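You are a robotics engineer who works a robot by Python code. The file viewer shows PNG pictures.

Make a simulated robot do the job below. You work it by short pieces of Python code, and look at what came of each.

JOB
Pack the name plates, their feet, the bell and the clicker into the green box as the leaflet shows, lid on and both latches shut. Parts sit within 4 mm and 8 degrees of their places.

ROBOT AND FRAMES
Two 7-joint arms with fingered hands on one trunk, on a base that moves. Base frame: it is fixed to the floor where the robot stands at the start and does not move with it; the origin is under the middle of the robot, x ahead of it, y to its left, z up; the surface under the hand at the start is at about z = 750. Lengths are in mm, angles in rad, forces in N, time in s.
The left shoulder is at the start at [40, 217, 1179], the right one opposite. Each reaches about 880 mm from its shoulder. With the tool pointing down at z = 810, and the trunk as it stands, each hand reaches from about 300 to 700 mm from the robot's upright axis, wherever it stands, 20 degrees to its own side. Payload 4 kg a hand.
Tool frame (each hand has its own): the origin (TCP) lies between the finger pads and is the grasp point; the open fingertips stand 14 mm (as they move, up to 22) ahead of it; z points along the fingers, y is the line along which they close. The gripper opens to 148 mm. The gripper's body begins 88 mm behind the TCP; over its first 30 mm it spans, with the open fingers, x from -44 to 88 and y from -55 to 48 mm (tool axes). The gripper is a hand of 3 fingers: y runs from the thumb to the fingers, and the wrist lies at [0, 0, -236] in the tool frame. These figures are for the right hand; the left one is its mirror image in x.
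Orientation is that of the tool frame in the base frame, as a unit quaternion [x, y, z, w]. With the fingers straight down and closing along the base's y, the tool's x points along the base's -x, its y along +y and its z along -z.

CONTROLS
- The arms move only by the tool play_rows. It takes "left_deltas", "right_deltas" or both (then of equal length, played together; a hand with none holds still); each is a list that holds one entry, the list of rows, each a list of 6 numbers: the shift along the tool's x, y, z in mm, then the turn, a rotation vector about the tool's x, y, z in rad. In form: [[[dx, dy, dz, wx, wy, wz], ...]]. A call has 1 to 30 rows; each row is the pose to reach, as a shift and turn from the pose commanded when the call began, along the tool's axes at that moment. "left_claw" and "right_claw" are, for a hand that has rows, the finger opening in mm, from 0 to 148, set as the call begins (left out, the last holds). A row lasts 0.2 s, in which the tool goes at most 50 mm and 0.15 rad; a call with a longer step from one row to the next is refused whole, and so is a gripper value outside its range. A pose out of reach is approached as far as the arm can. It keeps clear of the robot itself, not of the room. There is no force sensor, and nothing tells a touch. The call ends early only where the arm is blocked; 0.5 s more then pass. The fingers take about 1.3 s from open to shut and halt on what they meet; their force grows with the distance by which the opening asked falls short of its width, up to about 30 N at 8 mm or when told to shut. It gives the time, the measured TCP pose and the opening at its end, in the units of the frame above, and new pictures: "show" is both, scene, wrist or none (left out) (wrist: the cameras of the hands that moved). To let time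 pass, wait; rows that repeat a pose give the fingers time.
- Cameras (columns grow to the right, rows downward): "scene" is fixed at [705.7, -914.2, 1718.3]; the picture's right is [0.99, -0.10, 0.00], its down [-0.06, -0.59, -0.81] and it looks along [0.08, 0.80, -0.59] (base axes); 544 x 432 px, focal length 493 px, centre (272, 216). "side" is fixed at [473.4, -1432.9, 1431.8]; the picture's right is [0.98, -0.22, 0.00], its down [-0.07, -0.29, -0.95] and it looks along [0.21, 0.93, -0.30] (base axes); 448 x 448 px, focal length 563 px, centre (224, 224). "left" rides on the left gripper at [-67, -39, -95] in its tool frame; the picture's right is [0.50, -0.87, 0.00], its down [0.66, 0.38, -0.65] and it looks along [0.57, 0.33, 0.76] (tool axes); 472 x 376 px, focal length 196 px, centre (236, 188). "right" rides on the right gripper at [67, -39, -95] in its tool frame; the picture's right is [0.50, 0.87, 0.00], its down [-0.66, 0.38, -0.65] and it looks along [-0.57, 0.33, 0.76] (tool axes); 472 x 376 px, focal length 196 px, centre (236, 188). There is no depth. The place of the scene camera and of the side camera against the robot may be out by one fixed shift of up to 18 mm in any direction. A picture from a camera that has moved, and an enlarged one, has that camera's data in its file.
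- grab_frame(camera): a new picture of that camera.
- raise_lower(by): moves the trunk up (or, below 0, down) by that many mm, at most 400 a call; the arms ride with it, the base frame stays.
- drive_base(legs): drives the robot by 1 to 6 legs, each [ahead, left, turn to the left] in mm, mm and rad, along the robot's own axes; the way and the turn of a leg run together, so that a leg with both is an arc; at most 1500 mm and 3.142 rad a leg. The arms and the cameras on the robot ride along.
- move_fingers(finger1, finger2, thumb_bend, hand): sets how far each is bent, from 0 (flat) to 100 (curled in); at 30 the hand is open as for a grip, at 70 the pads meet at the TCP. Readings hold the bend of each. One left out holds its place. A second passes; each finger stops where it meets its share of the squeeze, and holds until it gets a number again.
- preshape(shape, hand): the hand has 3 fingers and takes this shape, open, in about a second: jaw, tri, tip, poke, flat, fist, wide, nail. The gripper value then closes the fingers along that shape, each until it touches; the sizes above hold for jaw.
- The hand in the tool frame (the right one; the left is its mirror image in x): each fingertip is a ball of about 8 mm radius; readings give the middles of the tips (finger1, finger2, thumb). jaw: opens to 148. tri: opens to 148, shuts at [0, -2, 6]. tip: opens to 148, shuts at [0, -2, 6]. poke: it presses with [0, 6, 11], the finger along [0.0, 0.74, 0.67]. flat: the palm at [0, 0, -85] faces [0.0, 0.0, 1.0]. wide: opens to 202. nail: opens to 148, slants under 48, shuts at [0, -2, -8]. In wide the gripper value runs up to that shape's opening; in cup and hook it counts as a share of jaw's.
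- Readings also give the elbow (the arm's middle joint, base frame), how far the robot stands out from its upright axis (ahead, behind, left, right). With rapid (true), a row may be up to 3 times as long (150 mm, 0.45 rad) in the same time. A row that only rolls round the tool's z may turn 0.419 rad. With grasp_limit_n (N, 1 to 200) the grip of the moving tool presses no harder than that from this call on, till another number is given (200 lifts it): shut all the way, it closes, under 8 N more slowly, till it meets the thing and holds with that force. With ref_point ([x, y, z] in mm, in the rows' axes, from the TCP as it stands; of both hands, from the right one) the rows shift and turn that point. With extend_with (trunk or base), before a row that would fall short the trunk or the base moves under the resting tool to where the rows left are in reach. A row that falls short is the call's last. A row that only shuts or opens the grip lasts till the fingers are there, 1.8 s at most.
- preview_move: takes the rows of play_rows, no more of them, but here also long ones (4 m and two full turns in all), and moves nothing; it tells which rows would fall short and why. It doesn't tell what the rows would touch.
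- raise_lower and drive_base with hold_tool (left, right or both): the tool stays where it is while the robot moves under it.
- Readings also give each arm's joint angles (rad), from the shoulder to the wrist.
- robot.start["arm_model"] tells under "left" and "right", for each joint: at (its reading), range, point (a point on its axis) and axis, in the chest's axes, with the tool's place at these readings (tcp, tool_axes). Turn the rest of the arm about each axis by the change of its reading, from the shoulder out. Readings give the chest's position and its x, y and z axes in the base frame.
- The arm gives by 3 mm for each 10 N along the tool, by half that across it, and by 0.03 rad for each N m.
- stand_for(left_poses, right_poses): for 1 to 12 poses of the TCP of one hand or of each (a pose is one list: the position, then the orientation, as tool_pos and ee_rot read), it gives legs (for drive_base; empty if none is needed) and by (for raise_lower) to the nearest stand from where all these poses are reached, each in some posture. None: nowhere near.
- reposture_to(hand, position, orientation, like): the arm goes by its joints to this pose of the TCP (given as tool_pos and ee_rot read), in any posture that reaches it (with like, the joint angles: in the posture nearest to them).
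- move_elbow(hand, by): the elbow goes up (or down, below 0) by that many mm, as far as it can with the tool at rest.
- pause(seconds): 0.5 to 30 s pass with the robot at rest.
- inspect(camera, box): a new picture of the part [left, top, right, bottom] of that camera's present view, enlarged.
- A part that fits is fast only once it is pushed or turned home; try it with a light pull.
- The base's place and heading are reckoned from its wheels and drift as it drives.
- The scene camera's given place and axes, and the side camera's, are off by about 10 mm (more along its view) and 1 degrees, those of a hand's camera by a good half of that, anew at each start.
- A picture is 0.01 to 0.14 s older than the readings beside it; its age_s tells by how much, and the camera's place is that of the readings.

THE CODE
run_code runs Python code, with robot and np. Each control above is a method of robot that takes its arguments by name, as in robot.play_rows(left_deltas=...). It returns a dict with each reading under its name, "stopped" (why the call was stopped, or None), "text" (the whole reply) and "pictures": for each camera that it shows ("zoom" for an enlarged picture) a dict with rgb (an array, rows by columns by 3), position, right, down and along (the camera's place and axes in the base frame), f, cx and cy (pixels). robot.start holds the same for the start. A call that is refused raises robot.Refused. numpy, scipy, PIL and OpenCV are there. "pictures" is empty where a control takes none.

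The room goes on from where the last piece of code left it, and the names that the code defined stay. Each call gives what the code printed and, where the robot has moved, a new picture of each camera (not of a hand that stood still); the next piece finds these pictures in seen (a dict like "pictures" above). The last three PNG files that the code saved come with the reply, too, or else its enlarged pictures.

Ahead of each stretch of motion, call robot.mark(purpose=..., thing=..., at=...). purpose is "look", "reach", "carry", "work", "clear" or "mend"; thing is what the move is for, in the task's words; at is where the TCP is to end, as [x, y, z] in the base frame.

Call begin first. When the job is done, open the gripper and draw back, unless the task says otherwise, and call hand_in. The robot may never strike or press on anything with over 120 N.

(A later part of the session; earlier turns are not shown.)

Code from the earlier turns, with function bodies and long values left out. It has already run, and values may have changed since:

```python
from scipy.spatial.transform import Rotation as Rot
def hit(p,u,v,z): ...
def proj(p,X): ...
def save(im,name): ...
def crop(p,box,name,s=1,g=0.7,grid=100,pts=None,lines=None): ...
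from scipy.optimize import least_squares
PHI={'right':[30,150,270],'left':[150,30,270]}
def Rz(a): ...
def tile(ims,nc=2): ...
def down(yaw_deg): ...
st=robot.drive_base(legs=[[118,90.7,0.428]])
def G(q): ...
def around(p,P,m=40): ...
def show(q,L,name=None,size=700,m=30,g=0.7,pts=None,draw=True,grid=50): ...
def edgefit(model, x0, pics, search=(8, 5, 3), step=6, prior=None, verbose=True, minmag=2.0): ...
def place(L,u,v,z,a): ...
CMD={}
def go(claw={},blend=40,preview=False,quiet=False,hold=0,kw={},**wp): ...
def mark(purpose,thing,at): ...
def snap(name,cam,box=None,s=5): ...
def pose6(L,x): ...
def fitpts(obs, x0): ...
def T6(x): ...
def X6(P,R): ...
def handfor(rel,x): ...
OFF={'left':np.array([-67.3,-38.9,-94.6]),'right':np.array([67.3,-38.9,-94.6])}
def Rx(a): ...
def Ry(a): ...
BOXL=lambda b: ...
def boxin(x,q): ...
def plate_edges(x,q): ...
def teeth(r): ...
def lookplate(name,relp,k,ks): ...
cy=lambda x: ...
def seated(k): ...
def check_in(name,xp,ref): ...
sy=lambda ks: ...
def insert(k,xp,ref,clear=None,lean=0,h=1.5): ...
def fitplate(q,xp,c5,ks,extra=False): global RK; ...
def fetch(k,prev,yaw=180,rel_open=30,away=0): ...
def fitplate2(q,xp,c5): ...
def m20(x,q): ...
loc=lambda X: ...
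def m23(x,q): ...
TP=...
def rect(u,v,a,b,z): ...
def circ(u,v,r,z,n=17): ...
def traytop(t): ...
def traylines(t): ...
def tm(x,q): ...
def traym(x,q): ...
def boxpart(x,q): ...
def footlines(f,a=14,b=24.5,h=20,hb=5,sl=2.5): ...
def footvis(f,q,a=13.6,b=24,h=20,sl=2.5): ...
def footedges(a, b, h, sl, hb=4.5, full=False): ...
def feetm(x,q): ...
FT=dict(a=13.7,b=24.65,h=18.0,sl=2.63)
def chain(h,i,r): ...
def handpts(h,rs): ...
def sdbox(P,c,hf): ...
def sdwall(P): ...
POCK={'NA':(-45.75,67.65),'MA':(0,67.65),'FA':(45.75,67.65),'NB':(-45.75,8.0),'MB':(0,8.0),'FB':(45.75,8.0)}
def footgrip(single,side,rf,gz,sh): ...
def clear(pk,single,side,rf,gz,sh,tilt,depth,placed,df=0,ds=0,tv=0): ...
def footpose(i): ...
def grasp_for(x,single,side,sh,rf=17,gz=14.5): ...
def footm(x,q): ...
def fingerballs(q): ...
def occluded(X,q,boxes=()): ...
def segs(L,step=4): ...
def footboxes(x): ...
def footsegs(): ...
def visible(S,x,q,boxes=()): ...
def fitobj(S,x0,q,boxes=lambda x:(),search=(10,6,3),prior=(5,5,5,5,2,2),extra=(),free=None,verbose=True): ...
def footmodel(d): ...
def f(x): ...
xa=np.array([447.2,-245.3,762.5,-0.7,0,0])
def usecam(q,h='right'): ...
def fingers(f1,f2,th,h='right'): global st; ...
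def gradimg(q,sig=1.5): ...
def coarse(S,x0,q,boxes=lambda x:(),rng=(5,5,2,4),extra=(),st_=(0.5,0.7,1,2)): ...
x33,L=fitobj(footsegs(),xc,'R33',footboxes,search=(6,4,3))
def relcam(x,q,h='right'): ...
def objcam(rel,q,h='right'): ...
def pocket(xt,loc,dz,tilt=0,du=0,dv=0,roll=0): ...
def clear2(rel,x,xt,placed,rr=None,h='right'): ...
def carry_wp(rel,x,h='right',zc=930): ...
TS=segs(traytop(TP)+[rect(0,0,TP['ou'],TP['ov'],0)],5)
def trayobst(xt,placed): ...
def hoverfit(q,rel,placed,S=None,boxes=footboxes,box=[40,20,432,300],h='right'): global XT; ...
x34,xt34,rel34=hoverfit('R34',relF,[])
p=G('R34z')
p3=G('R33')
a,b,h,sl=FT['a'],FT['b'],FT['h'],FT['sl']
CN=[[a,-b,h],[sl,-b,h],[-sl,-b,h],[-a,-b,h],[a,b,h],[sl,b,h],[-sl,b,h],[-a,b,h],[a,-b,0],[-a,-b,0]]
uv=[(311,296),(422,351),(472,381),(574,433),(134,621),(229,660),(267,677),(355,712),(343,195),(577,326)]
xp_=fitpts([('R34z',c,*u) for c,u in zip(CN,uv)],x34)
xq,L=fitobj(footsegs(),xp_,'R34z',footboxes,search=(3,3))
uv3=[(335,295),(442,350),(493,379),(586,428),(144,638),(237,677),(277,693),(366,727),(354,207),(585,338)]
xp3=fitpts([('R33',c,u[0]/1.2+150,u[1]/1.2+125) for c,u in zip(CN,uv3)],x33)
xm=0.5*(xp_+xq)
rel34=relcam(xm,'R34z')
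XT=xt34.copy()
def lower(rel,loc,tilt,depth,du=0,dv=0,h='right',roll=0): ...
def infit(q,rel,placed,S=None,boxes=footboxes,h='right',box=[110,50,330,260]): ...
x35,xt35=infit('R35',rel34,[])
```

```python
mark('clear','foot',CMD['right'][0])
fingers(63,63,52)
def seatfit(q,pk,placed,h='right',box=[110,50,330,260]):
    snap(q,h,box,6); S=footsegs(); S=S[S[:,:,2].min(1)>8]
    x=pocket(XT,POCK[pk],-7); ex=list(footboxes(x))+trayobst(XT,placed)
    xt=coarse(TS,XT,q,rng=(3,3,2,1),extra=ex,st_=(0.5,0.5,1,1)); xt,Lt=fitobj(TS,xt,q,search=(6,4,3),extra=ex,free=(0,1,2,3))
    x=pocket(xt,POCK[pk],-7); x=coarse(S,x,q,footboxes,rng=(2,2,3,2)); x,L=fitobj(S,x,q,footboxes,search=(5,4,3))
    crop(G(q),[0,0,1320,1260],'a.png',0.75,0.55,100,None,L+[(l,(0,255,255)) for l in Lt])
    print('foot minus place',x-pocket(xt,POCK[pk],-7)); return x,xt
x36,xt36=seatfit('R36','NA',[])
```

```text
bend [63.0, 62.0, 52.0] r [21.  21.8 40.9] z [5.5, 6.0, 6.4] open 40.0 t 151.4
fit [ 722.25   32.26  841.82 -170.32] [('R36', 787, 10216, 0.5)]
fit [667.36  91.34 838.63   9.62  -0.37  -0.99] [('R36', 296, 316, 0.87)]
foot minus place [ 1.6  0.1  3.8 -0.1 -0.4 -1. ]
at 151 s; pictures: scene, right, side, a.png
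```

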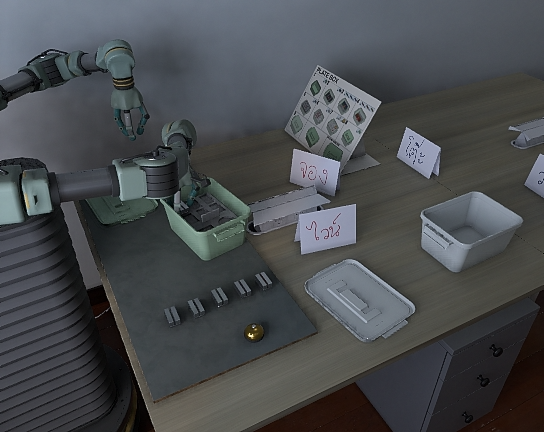

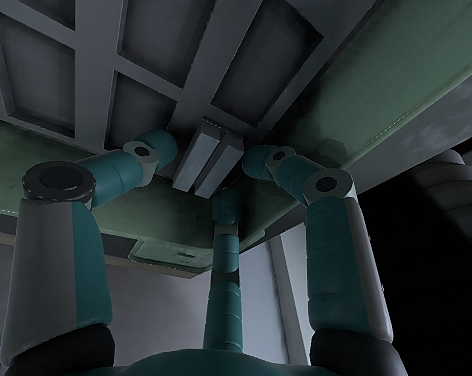

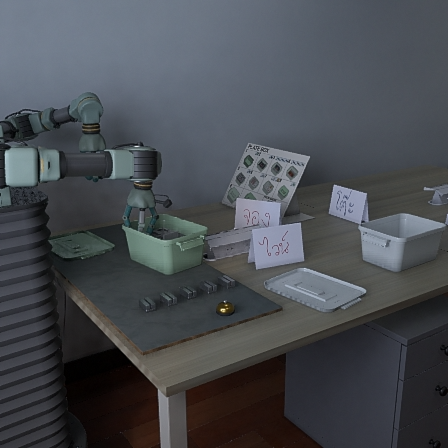

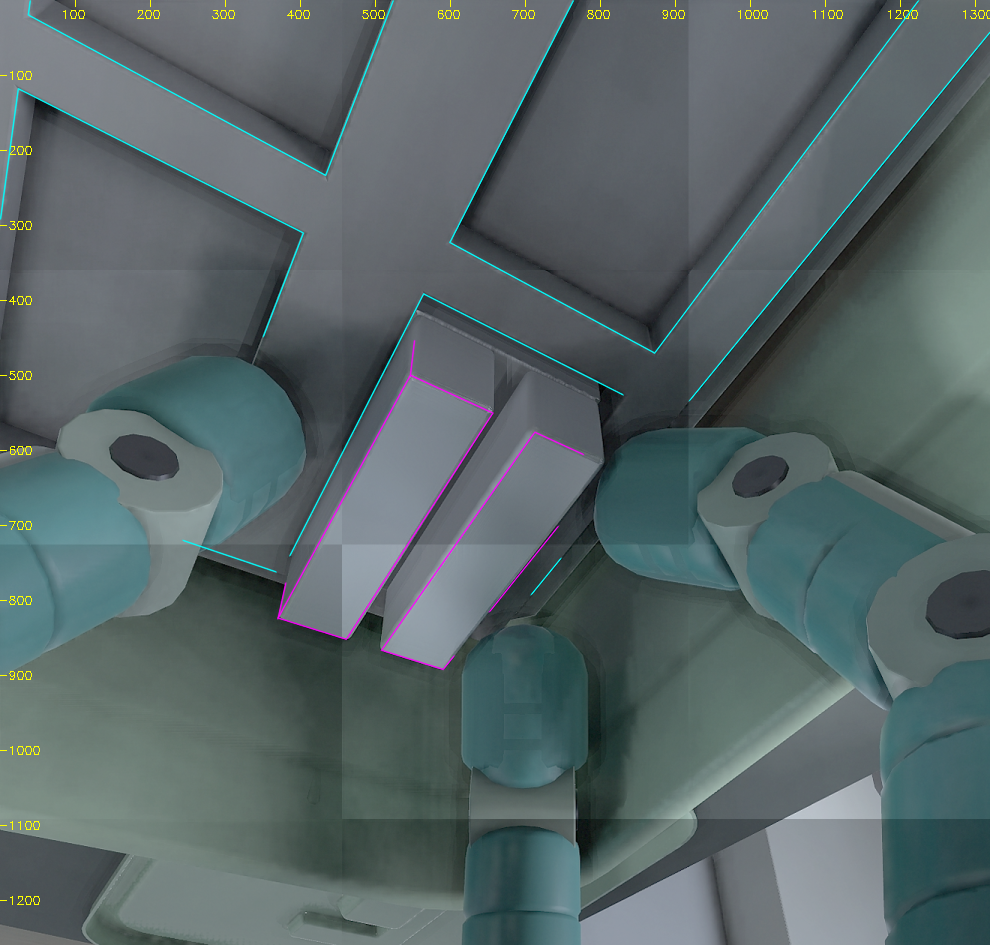

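```python
XT=xt36.copy()
L=[]
for d,c in[(4,(255,0,255)),(7,(255,255,0))]:
    L+=[(l,c) for l in pose6([l+[0,0,-d] for l in traytop(TP)],xt36)]
a=crop(G('R36'),[0,0,1320,620],None,1,0.5,100,None,L); b=crop(G('R36'),[0,0,1320,620],None,1,0.5,100)
save(tile([a,b],1),'a.png')
```

```text
at 151 s; pictures: a.png
```

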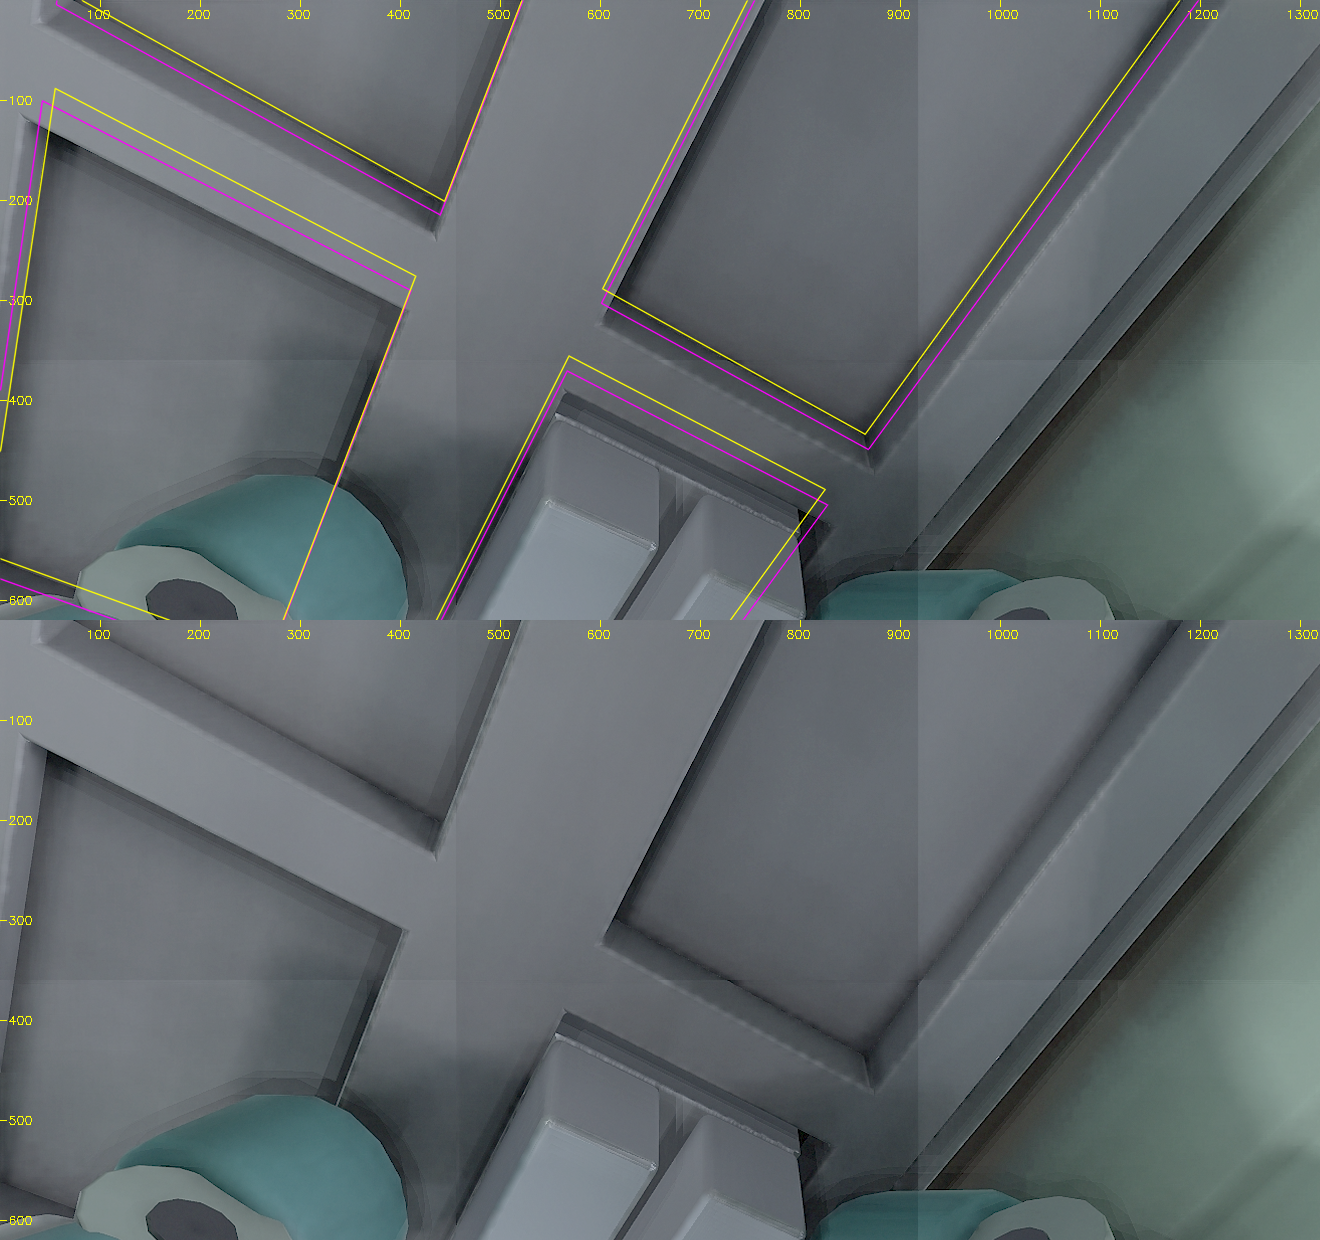

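```python
snap('S36','scene',[165,180,235,235],6); snap('D36','side',[120,200,195,245],6)
S=footsegs(); S=S[S[:,:,2].min(1)>8]
ims=[]
for q in('S36','D36'):
    xt,Lt=fitobj(TS,XT,q,search=(6,4,3),extra=trayobst(XT,['NA']),free=(0,1)) if q=='S36' else (XT,[])
    L=[(l,(255,0,255)) for l in pose6(footedges(13.8,24.6,18.6,2.7),pocket(xt,POCK['NA'],-7,0,1.2,0))]+[(l,(255,255,0)) for l in pose6(footedges(13.8,24.6,18.6,2.7),pocket(xt,POCK['NA'],-3.2,0,1.4,0))]
    b=around(G(q),[l for l,c in L],45)
    ims+=[crop(G(q),b,None,4,0.55,0,None,L+[(l,(0,255,255)) for l in pose6(traytop(TP),xt)]),crop(G(q),b,None,4,0.55,0)]
save(tile(ims),'a.png')
```

```text
fit [722.55  35.16] [('S36', 247, 350, 0.3)]
at 151 s; pictures: a.png
```

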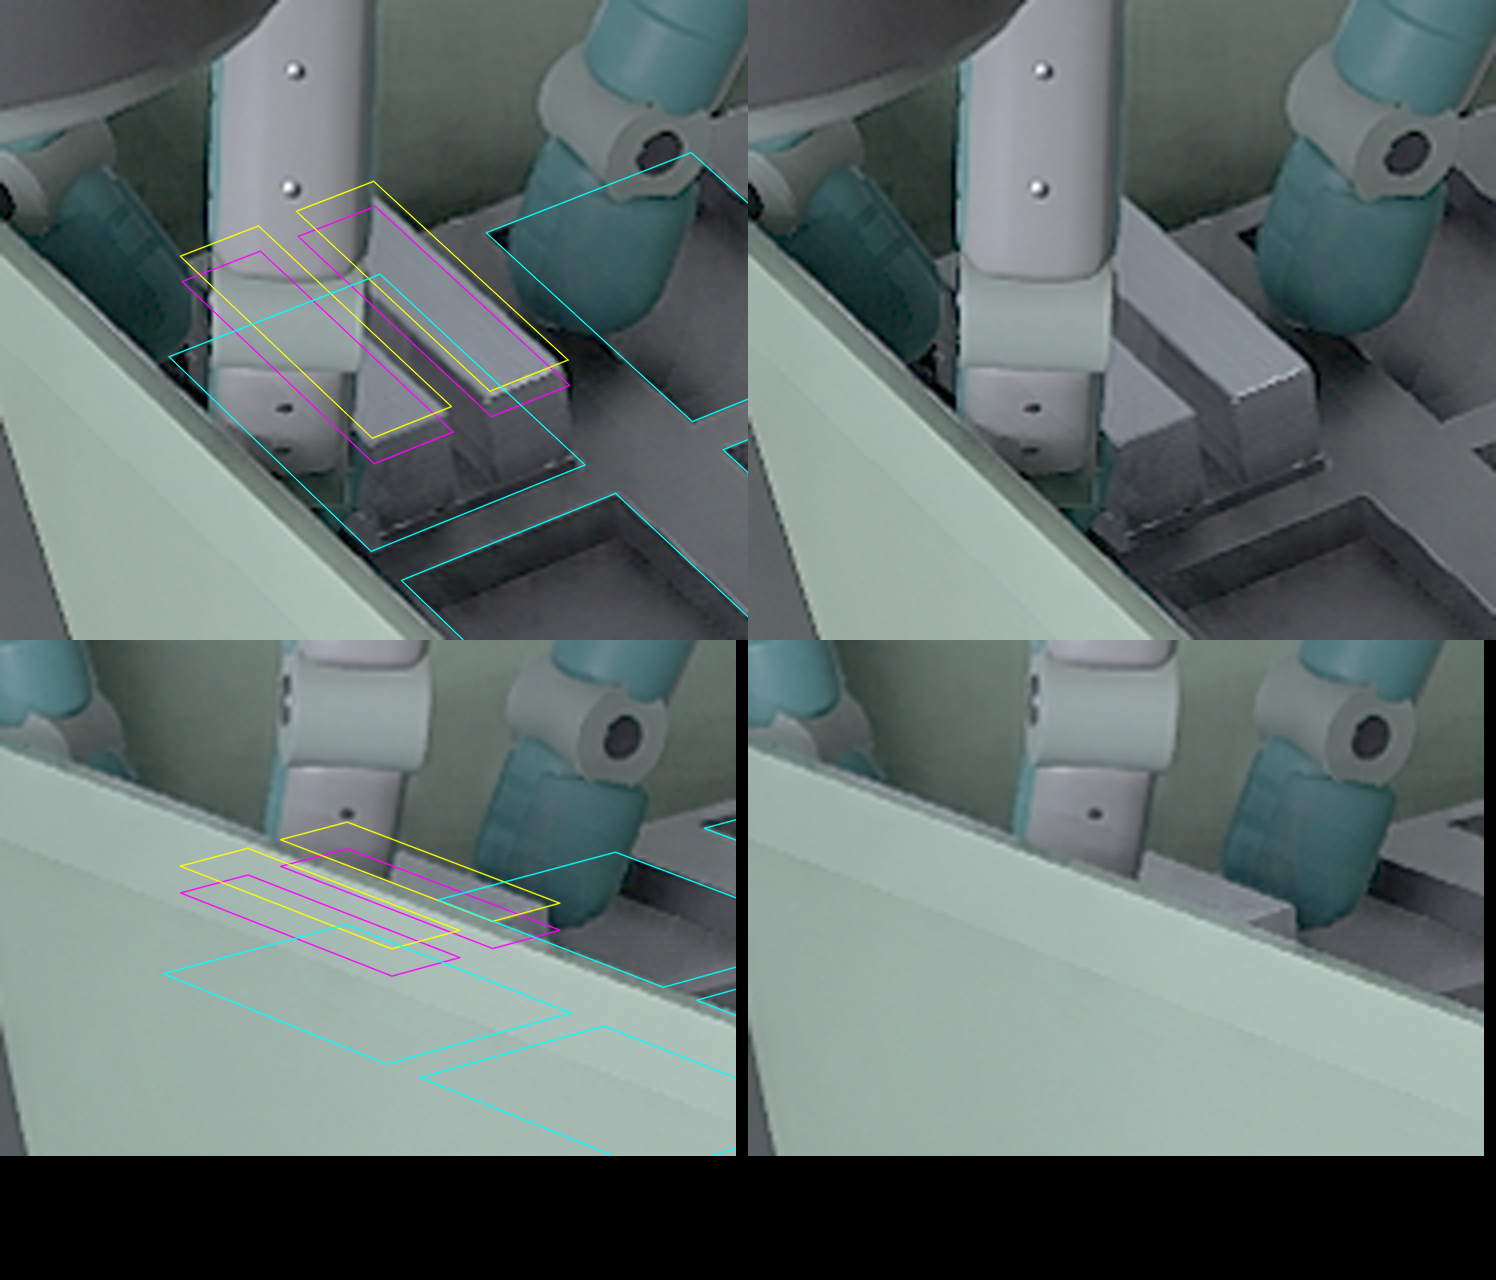

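```python
snap('S36m','scene',[150,250,330,365],6); snap('D36m','side',[120,265,300,360],6)
a=crop(G('S36m'),[0,0,1080,690],None,1,0.6); b=crop(G('D36m'),[0,0,1080,570],None,1,0.6); save(tile([a,b],1),'a.png')
```

```text
at 151 s; pictures: a.png
```

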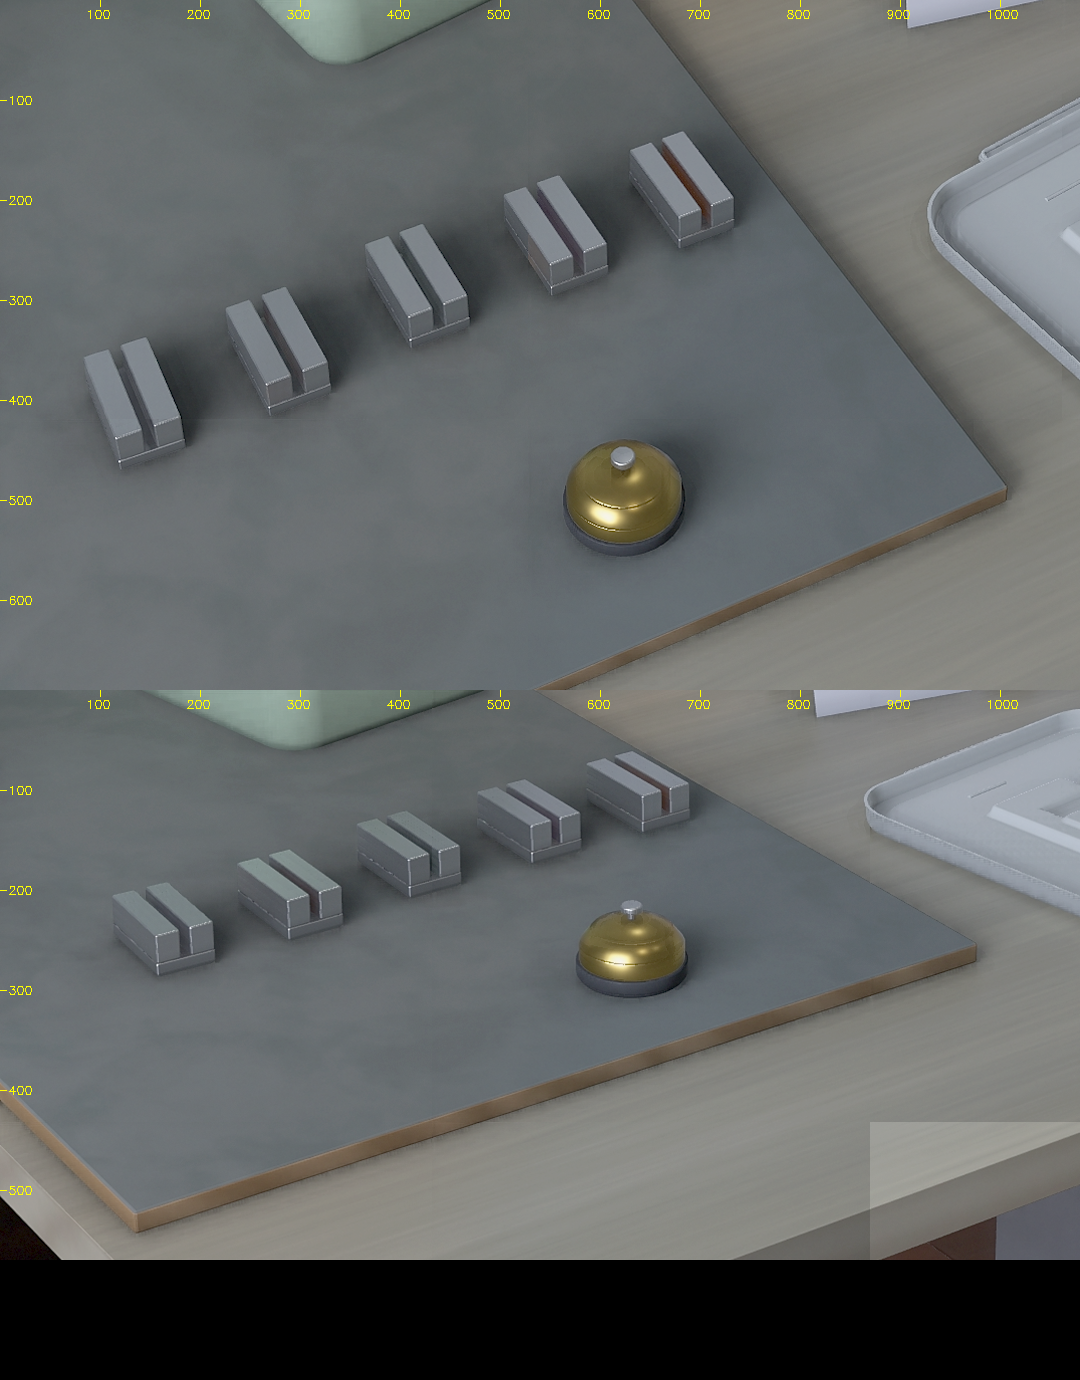

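```python
def matm(x,q):
    z=x[3]; return place([np.array([[-200,0,0],[0,0,0],[0,330,0]],float)],x[0],x[1],z,x[2])
c=hit(G('S36m'),1006,486,761.5); print(c)
xm_=edgefit(matm,[c[0],c[1],0,761.5],['S36m','D36m'],search=(10,5,3))
def bellm(x,q):
    c=G(q)['position']; a=np.arctan2(c[1]-x[1],c[0]-x[0]); t=a+np.linspace(-1.5,1.5,13)
    arc=lambda r,z:np.stack([x[0]+r*np.cos(t),x[1]+r*np.sin(t),z+0*t],1)
    return [arc(x[3],x[2]),arc(x[4],x[2]+x[5]),circ(x[0],x[1],x[6],x[2]+x[7])]
xbell=edgefit(bellm,[676.7,-381.6,762.5,25,24,7,4.5,33.5],['S36m','D36m'],search=(5,3,2),step=3)
save(tile([show(q,bellm(xbell,q),None,600,20,0.6) for q in('S36m','D36m')]),'a.png')
```

```text
[ 822.  -441.8  761.5]
fit [ 821.78 -443.86   -0.    762.29] [('S36m', 120, 120, 0.3), ('D36m', 114, 120, 0.72)]
fit [ 676.76 -380.73  763.05   24.49   24.66    7.76    4.71   32.26] [('S36m', 111, 112, 0.37), ('D36m', 88, 88, 0.45)]
at 151 s; pictures: a.png
```

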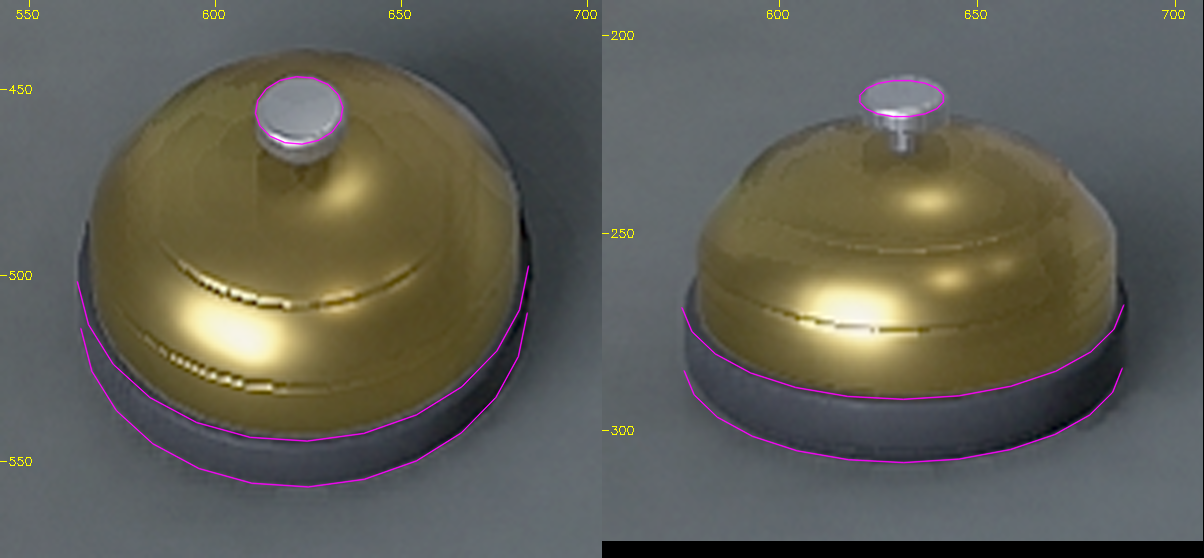

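```python
xtS,_=fitobj(TS,XT,'S36',search=(6,4,3),extra=trayobst(XT,['NA']),free=(0,1,3))
XTq={'R36':xt36,'S36':xtS}
# pocket depth
def floorm(x,q):
    L=[]
    for k in('NB','MB','FB','FA'):
        u,v=-POCK[k][0],-POCK[k][1]; L.append(np.array([[u-12,v-TP['hv'],-x[0]],[u+12,v-TP['hv'],-x[0]]]))
    return pose6(L,XTq[q])
for q in XTq: edgefit(floorm,[7.],[q],search=(4,3),step=3,minmag=0.8)
def fm(x,q):
    a,b,h,sl,du,dv,da=x
    if q=='R36': L=[rect(s*(a+sl)/2,0,(a-sl)/2,b,h) for s in(-1,1)]; L=[L[1],L[0][[3,0,1,2]][1:],np.array([L[0][2],L[0][3]])]
    else: L=[np.array([[a,b*.6,h],[a,-b,h],[sl,-b,h],[sl,0,h]]),np.array([[-sl,-5,h],[-sl,-b,h],[-a,-b,h]])]
    p=pocket(XTq[q],POCK['NA'],0,0,du,dv); p[3]+=da
    return pose6(L,p)
xj=edgefit(fm,[13.8,24.6,14.5,2.7,1.4,0.5,0],['R36','S36'],search=(6,4,3),step=3)
save(tile([show(q,fm(xj,q),None,700,30,0.55) for q in XTq]),'a.png')
```

```text
fit [ 722.65   35.14 -170.1 ] [('S36', 241, 348, 0.17)]
fit [7.25] [('R36', 117, 240, 0.71)]
fit [6.86] [('S36', 57, 57, 0.31)]
fit [13.6  24.48 14.04  2.59  1.17  0.92  0.2 ] [('R36', 312, 317, 0.33), ('S36', 49, 49, 0.14)]
at 151 s; pictures: a.png
```

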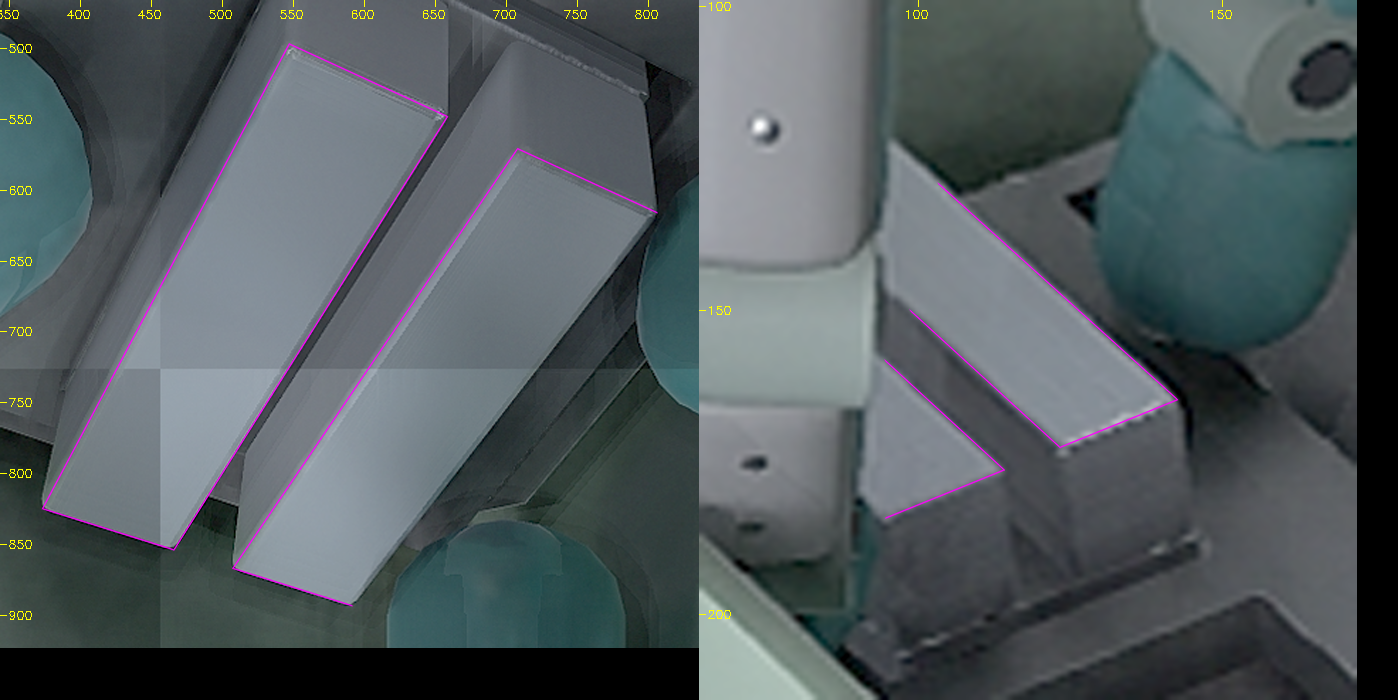

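```python
SEAT=-4.6; placed=['NA']
def trayobst(xt,placed):
    B=[(xt,np.array([0,TP['hv0'],13]),[29.4,2.8,13])]
    for k in placed: B.append((xt,np.array([-POCK[k][0],-POCK[k][1],4.7]),[15.3,26.1,9.6]))
    return B
def clear2(rel,x,xt,placed,rr=None,h='right'):
    P,R=handfor(rel,x); rr=rr if rr is not None else [np.hypot(*t[:2]) for t in st[h+'_fingertips']]
    Pn,Rd,I=handpts(h,rr); a=(xt[3]+360)%360-180; X=(Pn@R.T+P-xt[:3])@Rz(np.radians(a))
    o={'wall':(sdwall(X)-Rd).min(),'tray':(X[:,2]-Rd).min(),'handle':(sdbox(X,[0,-32,13],[29.4,2.5,13])-Rd).min()}
    for k in placed: o[k]=(sdbox(X,[*POCK[k],4.7],[13.8,24.6,9.3])-Rd).min()
    return {k:round(float(v),1) for k,v in o.items() if v<8}
def grasp_for(x,single,side,sh,off=14,gz=14.5):
    yaw=(0 if side>0 else 180)-(90-PHI['right'][single]); Rf=Rz(np.radians(x[3]))
    return x[:3]+Rf@[-side*off,sh,gz+6],Rf@down(yaw)
def out_wp(Pg,Rg,h='right',hov=27,zc=925):
    P0,R0=CMD[h]; ax=R0[:,2]/R0[2,2]; d=P0-Pg; d[2]=0; d/=np.linalg.norm(d)
    return [(P0+[0,0,14],R0,14),(P0+[0,0,14]+ax*(zc+10-P0[2]-14),R0,36),(np.r_[(Pg+d*45)[:2],zc-10],Rg,46),(Pg+[0,0,70],Rg,46),(Pg+[0,0,hov],Rg,25)]
def footfit(q,x0,h='right'):
    snap(q,h,[120,60,340,270],6); x=coarse(footsegs(),x0,q,footboxes,rng=(6,6,2,4)); x,L=fitobj(footsegs(),x,q,footboxes,search=(6,4,3),free=(0,1,2,3))
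    show(q,L,'a.png',700,60,0.6); return x
x1=np.array([513.5,-245.3,762.5,-2.3,0,0]); Pg,Rg=grasp_for(x1,2,1,0)
mark('reach','foot',Pg); go(right=out_wp(Pg,Rg),blend=[6,26,50,20])
x37=footfit('R37',x1)
```

```text
15 rows
right at [ 500.3 -243.2  807.2] yaw 177.9 z-axis [-0.004  0.002 -1.   ] off [ 0.8  1.6 -2.8] [0.1 0.2 0.2] open 40.0 bend [63.0, 63.0, 52.0] 
   tips [[19.4, 10.9, 6.3], [-17.8, 11.1, 5.8], [0.2, -40.9, 6.4]] q [1.393, 1.203, -1.845, 2.194, -2.323, 1.489, 0.716] elbow [ 355.2 -464.6 1138.1]
t 155.8 stopped None chest z 1174.9
fit [ 513.97 -245.07  764.65   -2.41] [('R37', 459, 481, 0.93)]
at 156 s; pictures: scene, right, side, a.png
```

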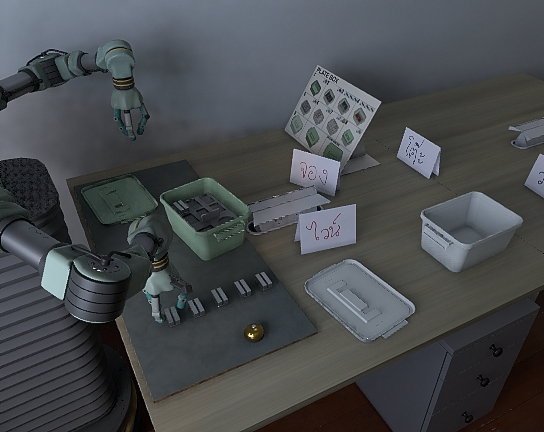

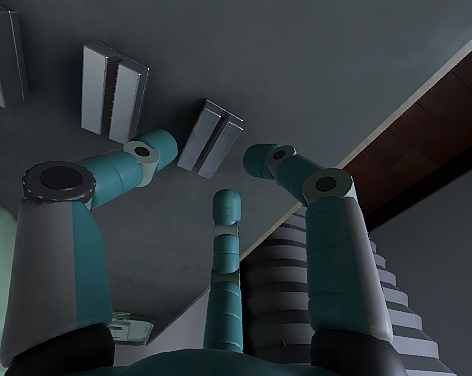

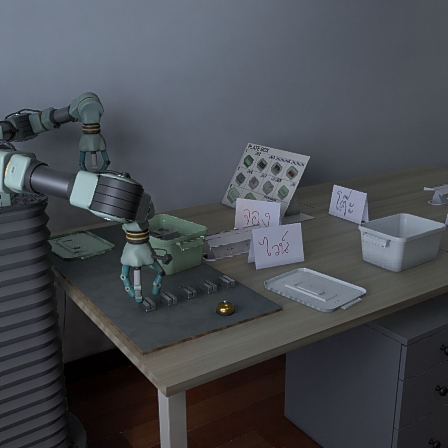

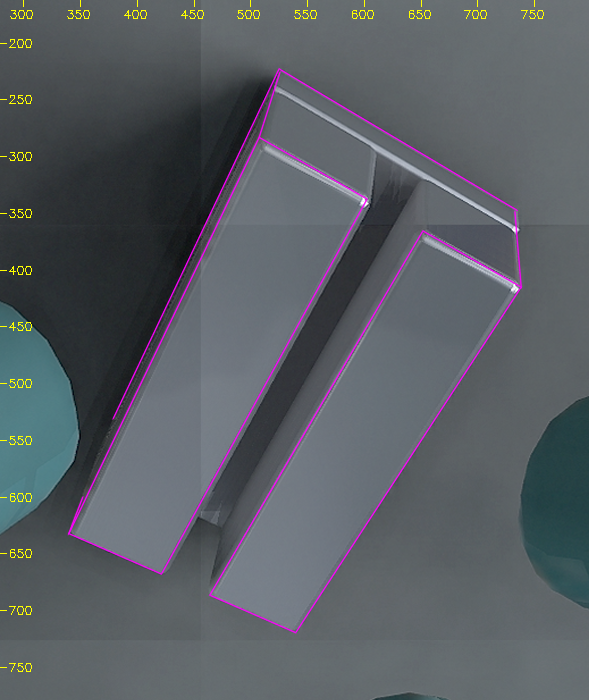

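```python
FT.update(a=13.7,b=24.5)
def pick(q,x,single,side,sh,off=14,gz=14.5,close=(66,56.5),h='right'):
    usecam(q,h); Pg,Rg=grasp_for(x,single,side,sh,off,gz)
    go(**{h:[(Pg+[0,0,14],Rg,8),(Pg,Rg,8)]},blend=4,quiet=True)
    b=[close[0]]*3; b[single]=close[1]; fingers(*b,h=h)
    q2=q+'g'; snap(q2,h,[120,60,340,270],6); xx=coarse(footsegs(),x,q2,footboxes,rng=(4,4,2,4)); xx,L=fitobj(footsegs(),xx,q2,footboxes,search=(6,4,3))
    show(q2,L,'a.png',700,80,0.6); rel=relcam(xx,q2,h); print('in hand',rel[0]); usecam(q2,h); return rel
relF=pick('R37',x37-[0,0,0.7,0,0,0],2,1,0)
print(clear2(relF,pocket(XT,POCK['NB'],-2.5,6.5),XT,placed))
```

```text
bend [66.0, 66.0, 55.0] r [16.3 15.1 33.4] z [6.1, 5.1, 5.2] open 28.3 t 158.5
fit [ 512.69 -247.3   765.73   -2.42   -1.83   -0.17] [('R37g', 371, 403, 0.65)]
in hand [ -0.  -12.2  18.7]
{'wall': 7.0, 'tray': -1.4}
at 159 s; pictures: scene, right, side, a.png
```

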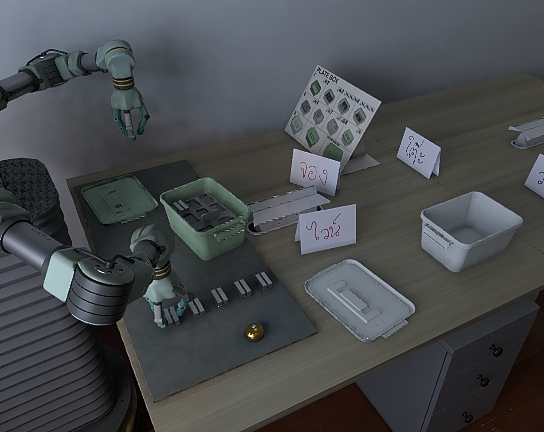

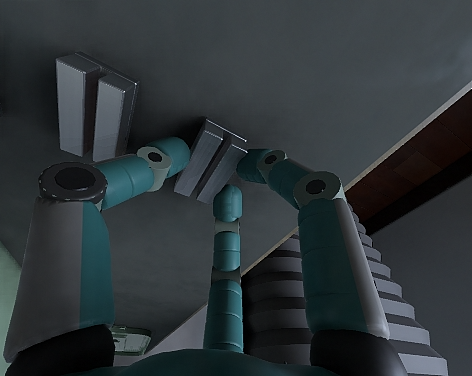

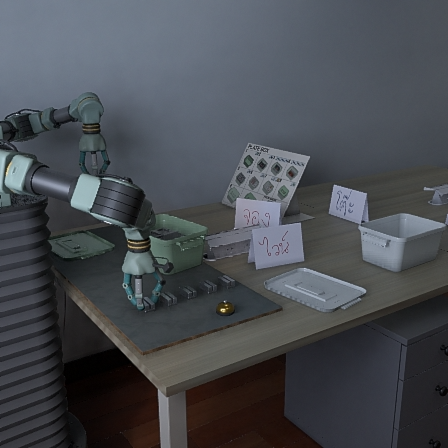

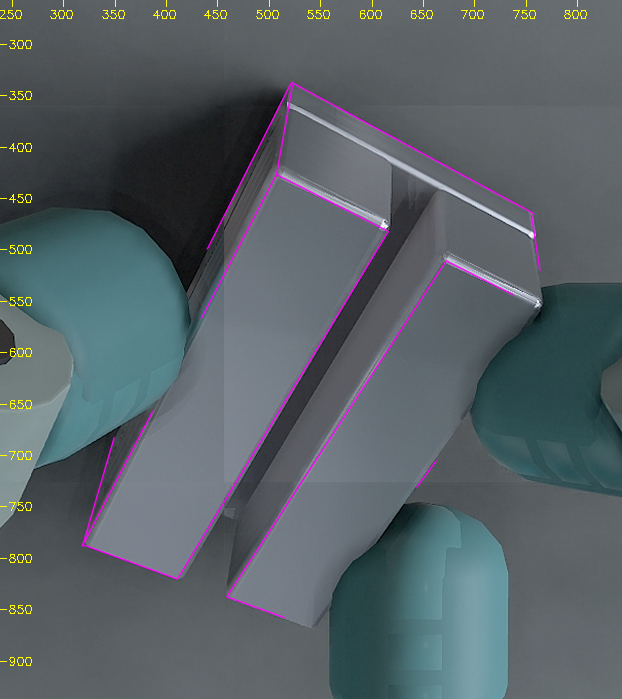

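```python
def withz(rel,z,h='right'):
    c=np.array(OFF[h],float); d=rel[0]-c; return (c+d*(z-c[2])/d[2],rel[1])
def hoverfit(q,rel,placed,h='right',wz=0.5):
    snap(q,h,[40,20,432,300],4); snap(q+'z',h,[150,85,300,235],6); S=footsegs(); best_=None
    for dr in(-4,0,4):
        x=objcam(rel,q,h); p,r=T6(x); top=p+r@[0,0,14]; r2=r@Rx(dr); x=X6(top-r2@[0,0,14],r2)
        x=coarse(S,x,q+'z',footboxes,rng=(2,2,0.7,2)); x,L=fitobj(S,x,q+'z',footboxes,search=(5,4,3),verbose=False)
        sc=score(L,q+'z')
        if best_ is None or sc>best_[0]: best_=(sc,x,L)
    _,x,L=best_
    ex=list(footboxes(x))+trayobst(XT,placed)
    xt=coarse(TS,XT,q,rng=(4,4,3,2),extra=ex,st_=(0.7,0.7,1,1)); xt,Lt=fitobj(TS,xt,q,search=(6,4,3),extra=ex,free=(0,1,2,3))
    r2=relcam(x,q+'z',h); print('in hand',r2[0],'was',rel[0],'turn',np.degrees(Rot.from_matrix(r2[1]@rel[1].T).as_rotvec()))
    r2=withz(r2,wz*rel[0][2]+(1-wz)*r2[0][2],h); x=objcam(r2,q,h)
    a=crop(G(q),[0,0,1568,1120],None,0.6,0.6,100,None,[(l,(0,255,255)) for l in Lt]); b=show(q+'z',L,None,672,40,0.5)
    save(np.hstack([a[:min(len(a),len(b))],b[:min(len(a),len(b))]]),'a.png')
    return x,xt,r2
def score(L,q):
    X=np.array(L); p=G(q); gx,gy=gradimg(q,1.2); a=proj(p,X[:,0]); b=proj(p,X[:,1]); d=b-a; d/=np.linalg.norm(d,axis=1)[:,None]+1e-9; uv=(a+b)/2
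    i=np.clip(uv[:,1].astype(int),0,gx.shape[0]-1); j=np.clip(uv[:,0].astype(int),0,gx.shape[1]-1)
    return np.sqrt(np.minimum(np.linalg.norm(-d[:,1,None]*gx[i,j]+d[:,0,None]*gy[i,j],axis=1),8)).mean()
relF=withz(relF,20.0)
xh=pocket(XT,POCK['NB'],9,6.5); mark('carry','foot',handfor(relF,pocket(XT,POCK['NB'],-2,6.5))[0])
go(right=carry_wp(relF,xh),blend=[22,50,28,8])
x38,xt38,rel38=hoverfit('R38',relF,placed); print('foot',x38,'want',pocket(xt38,POCK['NB'],9,6.5))
```

```text
16 rows
right at [668.9  31.6 872.6] yaw -170.5 z-axis [-0.144 -0.022 -0.989] off [1.6 1.6 0.2] [-0.2 -0.2 -0.5] open 28.2 bend [68.0, 66.0, 56.0] 
   tips [[12.4, 6.5, 4.4], [-13.0, 4.7, 7.5], [-0.1, -36.8, 5.1]] q [1.553, 0.274, -1.754, 1.306, -1.97, 1.768, 0.361] elbow [ 545.3 -191.4 1161.8]
t 163.1 stopped None chest z 1171.6
fit [ 721.64   33.06  840.6  -170.3 ] [('R38', 641, 2910, 0.43)]
in hand [  0.4 -14.5  18.3] was [ -0.8 -11.9  20. ] turn [-2.4  7.5  1.1]
foot [679.3  33.4 851.2   8.2   8.5  -7.9] want [675.2  33.2 849.6   9.7   6.5   0. ]
at 163 s; pictures: scene, right, side, a.png
```

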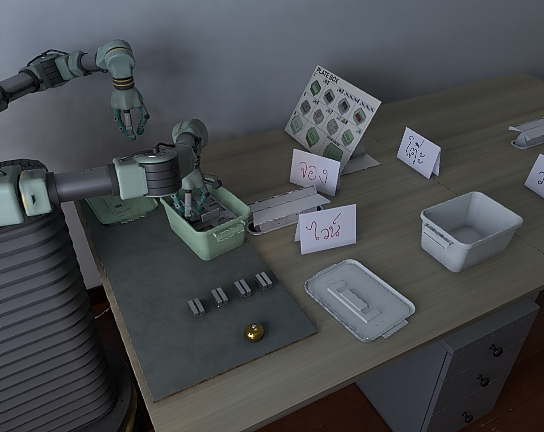

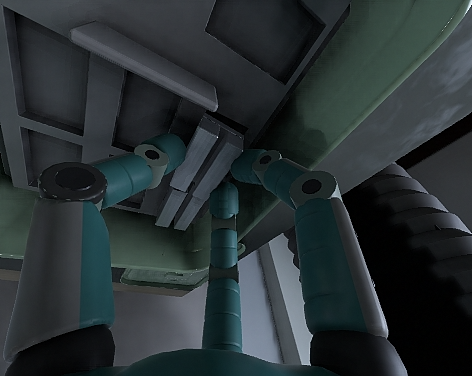

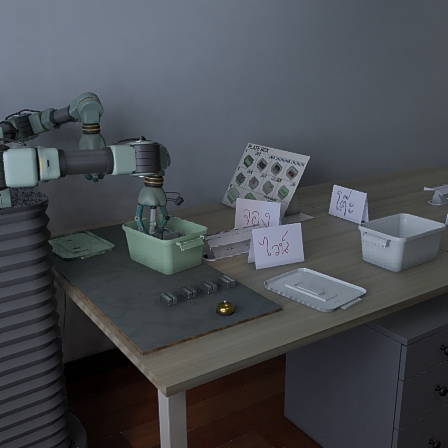

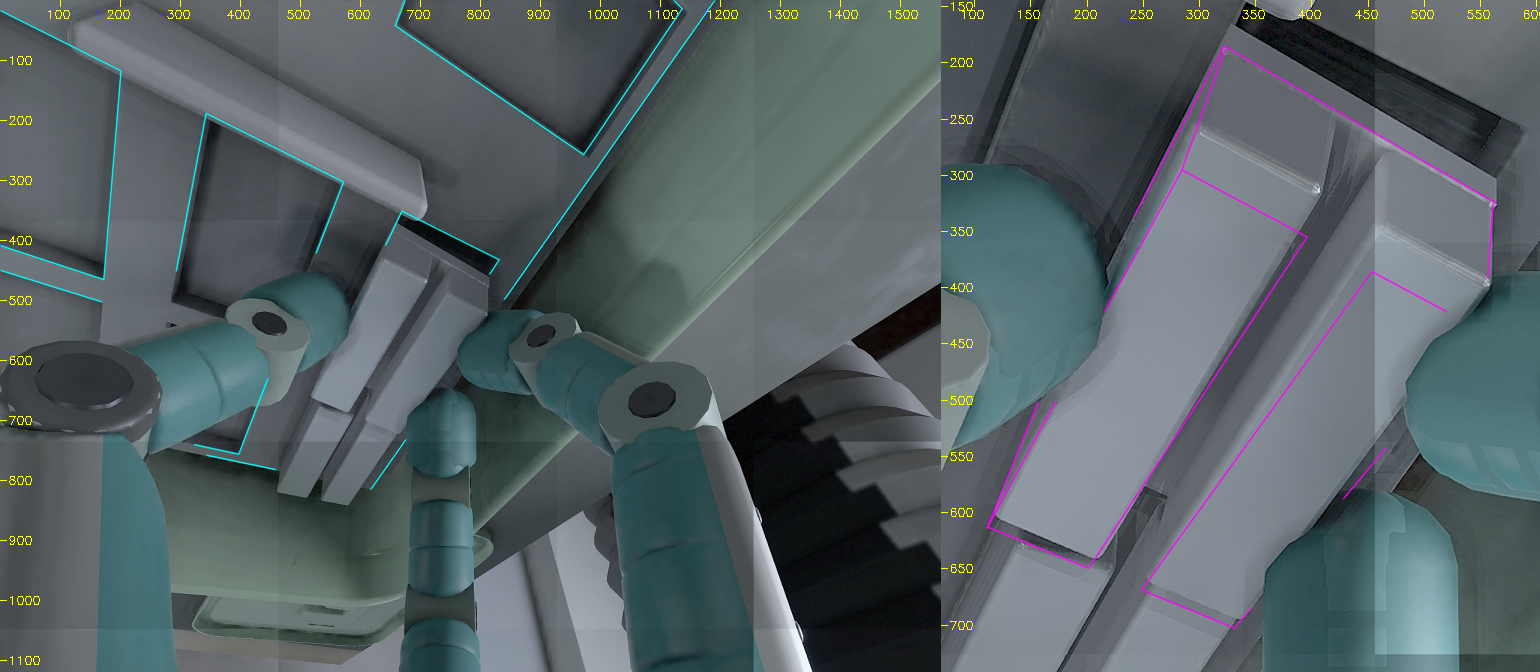

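```python
a,b,h,sl=FT['a'],FT['b'],FT['h'],FT['sl']
CN=[[a,-b,h],[sl,-b,h],[-sl,-b,h],[-a,-b,h],[a,b,h],[sl,b,h],[-sl,b,h],[-a,b,h],[a,-b,0],[-a,-b,0]]
uv=[(1199,131),(1322,190),(1375,226),(1492,284),(992,514),(1100,561),(1145,580),(1246,622),(1231,25),(1497,177)]
xp_=fitpts([('R38z',c,(u[0]-941)/1.127+71.6,u[1]/1.127+145) for c,u in zip(CN,uv)],x38); print(relcam(xp_,'R38z')[0])
def autofoot(q,x0,S=None,rng=(4,5,1.4,2)):
    S=footsegs() if S is None else S; res_=[]
    for dr in(-8,-4,0,4,8):
      for dp in(-3,3):
        p,r=T6(x0); top=p+r@[0,0,14]; r2=r@Rx(dr)@Ry(dp); x=X6(top-r2@[0,0,14],r2)
        x=coarse(S,x,q,footboxes,rng=rng,st_=(0.5,0.6,0.7,2)); x,L=fitobj(S,x,q,footboxes,search=(5,4,3),verbose=False); res_.append((score(L,q),x,L))
    res_.sort(key=lambda t:-t[0])
    for s,x,L in res_[:3]: print('  %.3f'%s,x)
    return res_[0][1],res_[0][2]
xq,L=autofoot('R38z',objcam(relF,'R38z'))
show('R38z',L,'a.png',800,40,0.5); print(relcam(xq,'R38z')[0])
```

```text
pose [678.7  33.2 848.7   8.9   9.4  -2.9] res [-4. -8. -1.  1.  5. -2.  2.  2.  2.  2. -1. -1.  3.  0. -2. -1.  0.  0. -1.  1.]
[  0.  -14.   21.7]
  2.522 [679.1  33.2 849.1   8.5   9.6  -1.5]
  2.403 [679.3  33.  849.4   8.1   8.2  -2.5]
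  2.261 [678.7  34.9 848.    8.4   8.2  -5.9]
[  0.1 -14.3  21.2]
at 163 s; pictures: a.png
```

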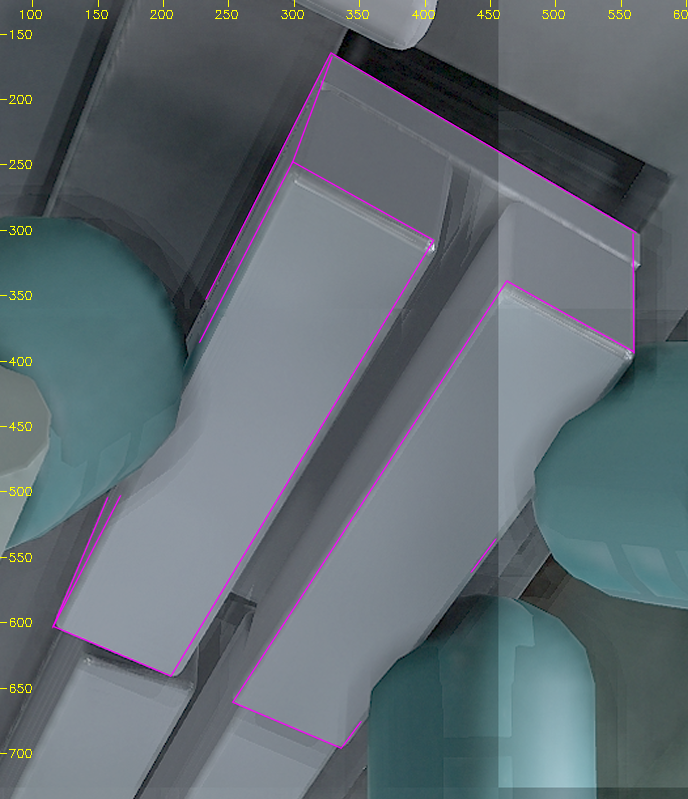

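```python
def CNf(d):
    a,b,h,sl,a0,b0=d
    return np.array([[a,-b,h],[sl,-b,h],[-sl,-b,h],[-a,-b,h],[a,b,h],[sl,b,h],[-sl,b,h],[-a,b,h],[a0,-b0,0],[-a0,-b0,0]])
sets=[('R38z',[((u[0]-941)/1.127+71.6,u[1]/1.127+145) for u in uv],xp_,False),
('R34z',[(311,296),(422,351),(472,381),(574,433),(134,621),(229,660),(267,677),(355,712),(343,195),(577,326)],xm,False),
('R33',[(u[0]/1.2+150,u[1]/1.2+125) for u in uv3],xp3,True),
('R32z',[(u[0]/1.554+650,u[1]/1.554+417) for u in [(294,121),(432,200),(501,237),(628,309),(35,630),(158,685),(217,709),(333,760),(314,25),(625,207)]],xa,True),
('R37',[(u[0]/1.135+280,u[1]/1.135+162) for u in [(261,141),(369,201),(423,232),(520,288),(68,533),(162,574),(210,596),(296,633),(279,69),(517,209)]],x37,True)]
GG={s[0]:G(s[0]) for s in sets}
def f(x):
    r=[]
    for k,(q,uv_,x0,lev) in enumerate(sets):
        p=x[6+6*k:12+6*k]; r+=list((proj(GG[q],pose6([CNf(x[:6])],p)[0])-uv_).ravel())
        if lev: r+=list(p[4:]*4)
    return np.r_[r,(x[0]-13.65)*50,(x[1]-24.5)*5]
s=least_squares(f,np.r_[13.7,24.5,18.6,2.7,13.7,24.5,np.concatenate([t[2] for t in sets])],loss='soft_l1'); print(s.x[:6].round(2)); print(s.x[6:].reshape(-1,6)); print(np.abs(s.fun).mean())
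```

```text
[13.7 24.4 18.5  2.7 13.8 24.8]
[[ 678.4   33.7  848.2    8.7    9.2   -2.3]
 [ 668.9   91.8  851.1    9.9    6.2   -4.2]
 [ 444.5 -245.5  762.4   -1.7    0.     0. ]
 [ 447.2 -245.5  762.9   -0.8    0.     0.2]
 [ 513.8 -244.7  764.1   -2.5   -0.2    0.1]]
1.0050893227685045
at 163 s; pictures: none, as the robot has not moved
```

```python
FT.update(a=13.7,b=24.5,h=18.5)
xm=np.array([678.6,33.4,848.7,8.7,9.3,-2.1]); rel38=relcam(xm,'R38z'); XT=xt38.copy(); usecam('R38z')
print(clear2(rel38,pocket(XT,POCK['NB'],-2.5,6.),XT,placed))
lower(rel38,POCK['NB'],6.,2.5,0,0)
x39,xt39=infit('R39',rel38,placed); print('foot',x39,'want',pocket(xt39,POCK['NB'],-2.5,6), relcam(x39,'R39')[0],rel38[0])
```

```text
{'wall': 4.4, 'tray': 2.8}
10 rows
right at [663.9  29.3 860.8] yaw -169.4 z-axis [-0.096  0.022 -0.995] off [ 0.4 -0.7 -0.1] [0.  0.2 0.2] open 28.2 bend [68.0, 66.0, 56.0] 
   tips [[12.4, 6.5, 4.4], [-13.0, 4.7, 7.5], [-0.1, -36.8, 5.1]] q [1.522, 0.326, -1.73, 1.403, -2.007, 1.689, 0.429] elbow [ 539.8 -209.6 1152.4]
t 165.6 stopped None chest z 1171.6
fit [674.85  33.81 838.51   9.63   6.13   0.6 ] [('R39', 288, 311, 0.51)]
fit [ 721.62   33.15  841.64 -170.2 ] [('R39', 445, 4949, 0.22)]
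foot [674.9  33.8 838.5   9.6   6.1   0.6] want [675.2  33.2 839.1   9.8   6.    0. ] [ -0.7 -13.8  21.8] [ -0.2 -13.9  21.7]
at 166 s; pictures: scene, right, side, a.png
```

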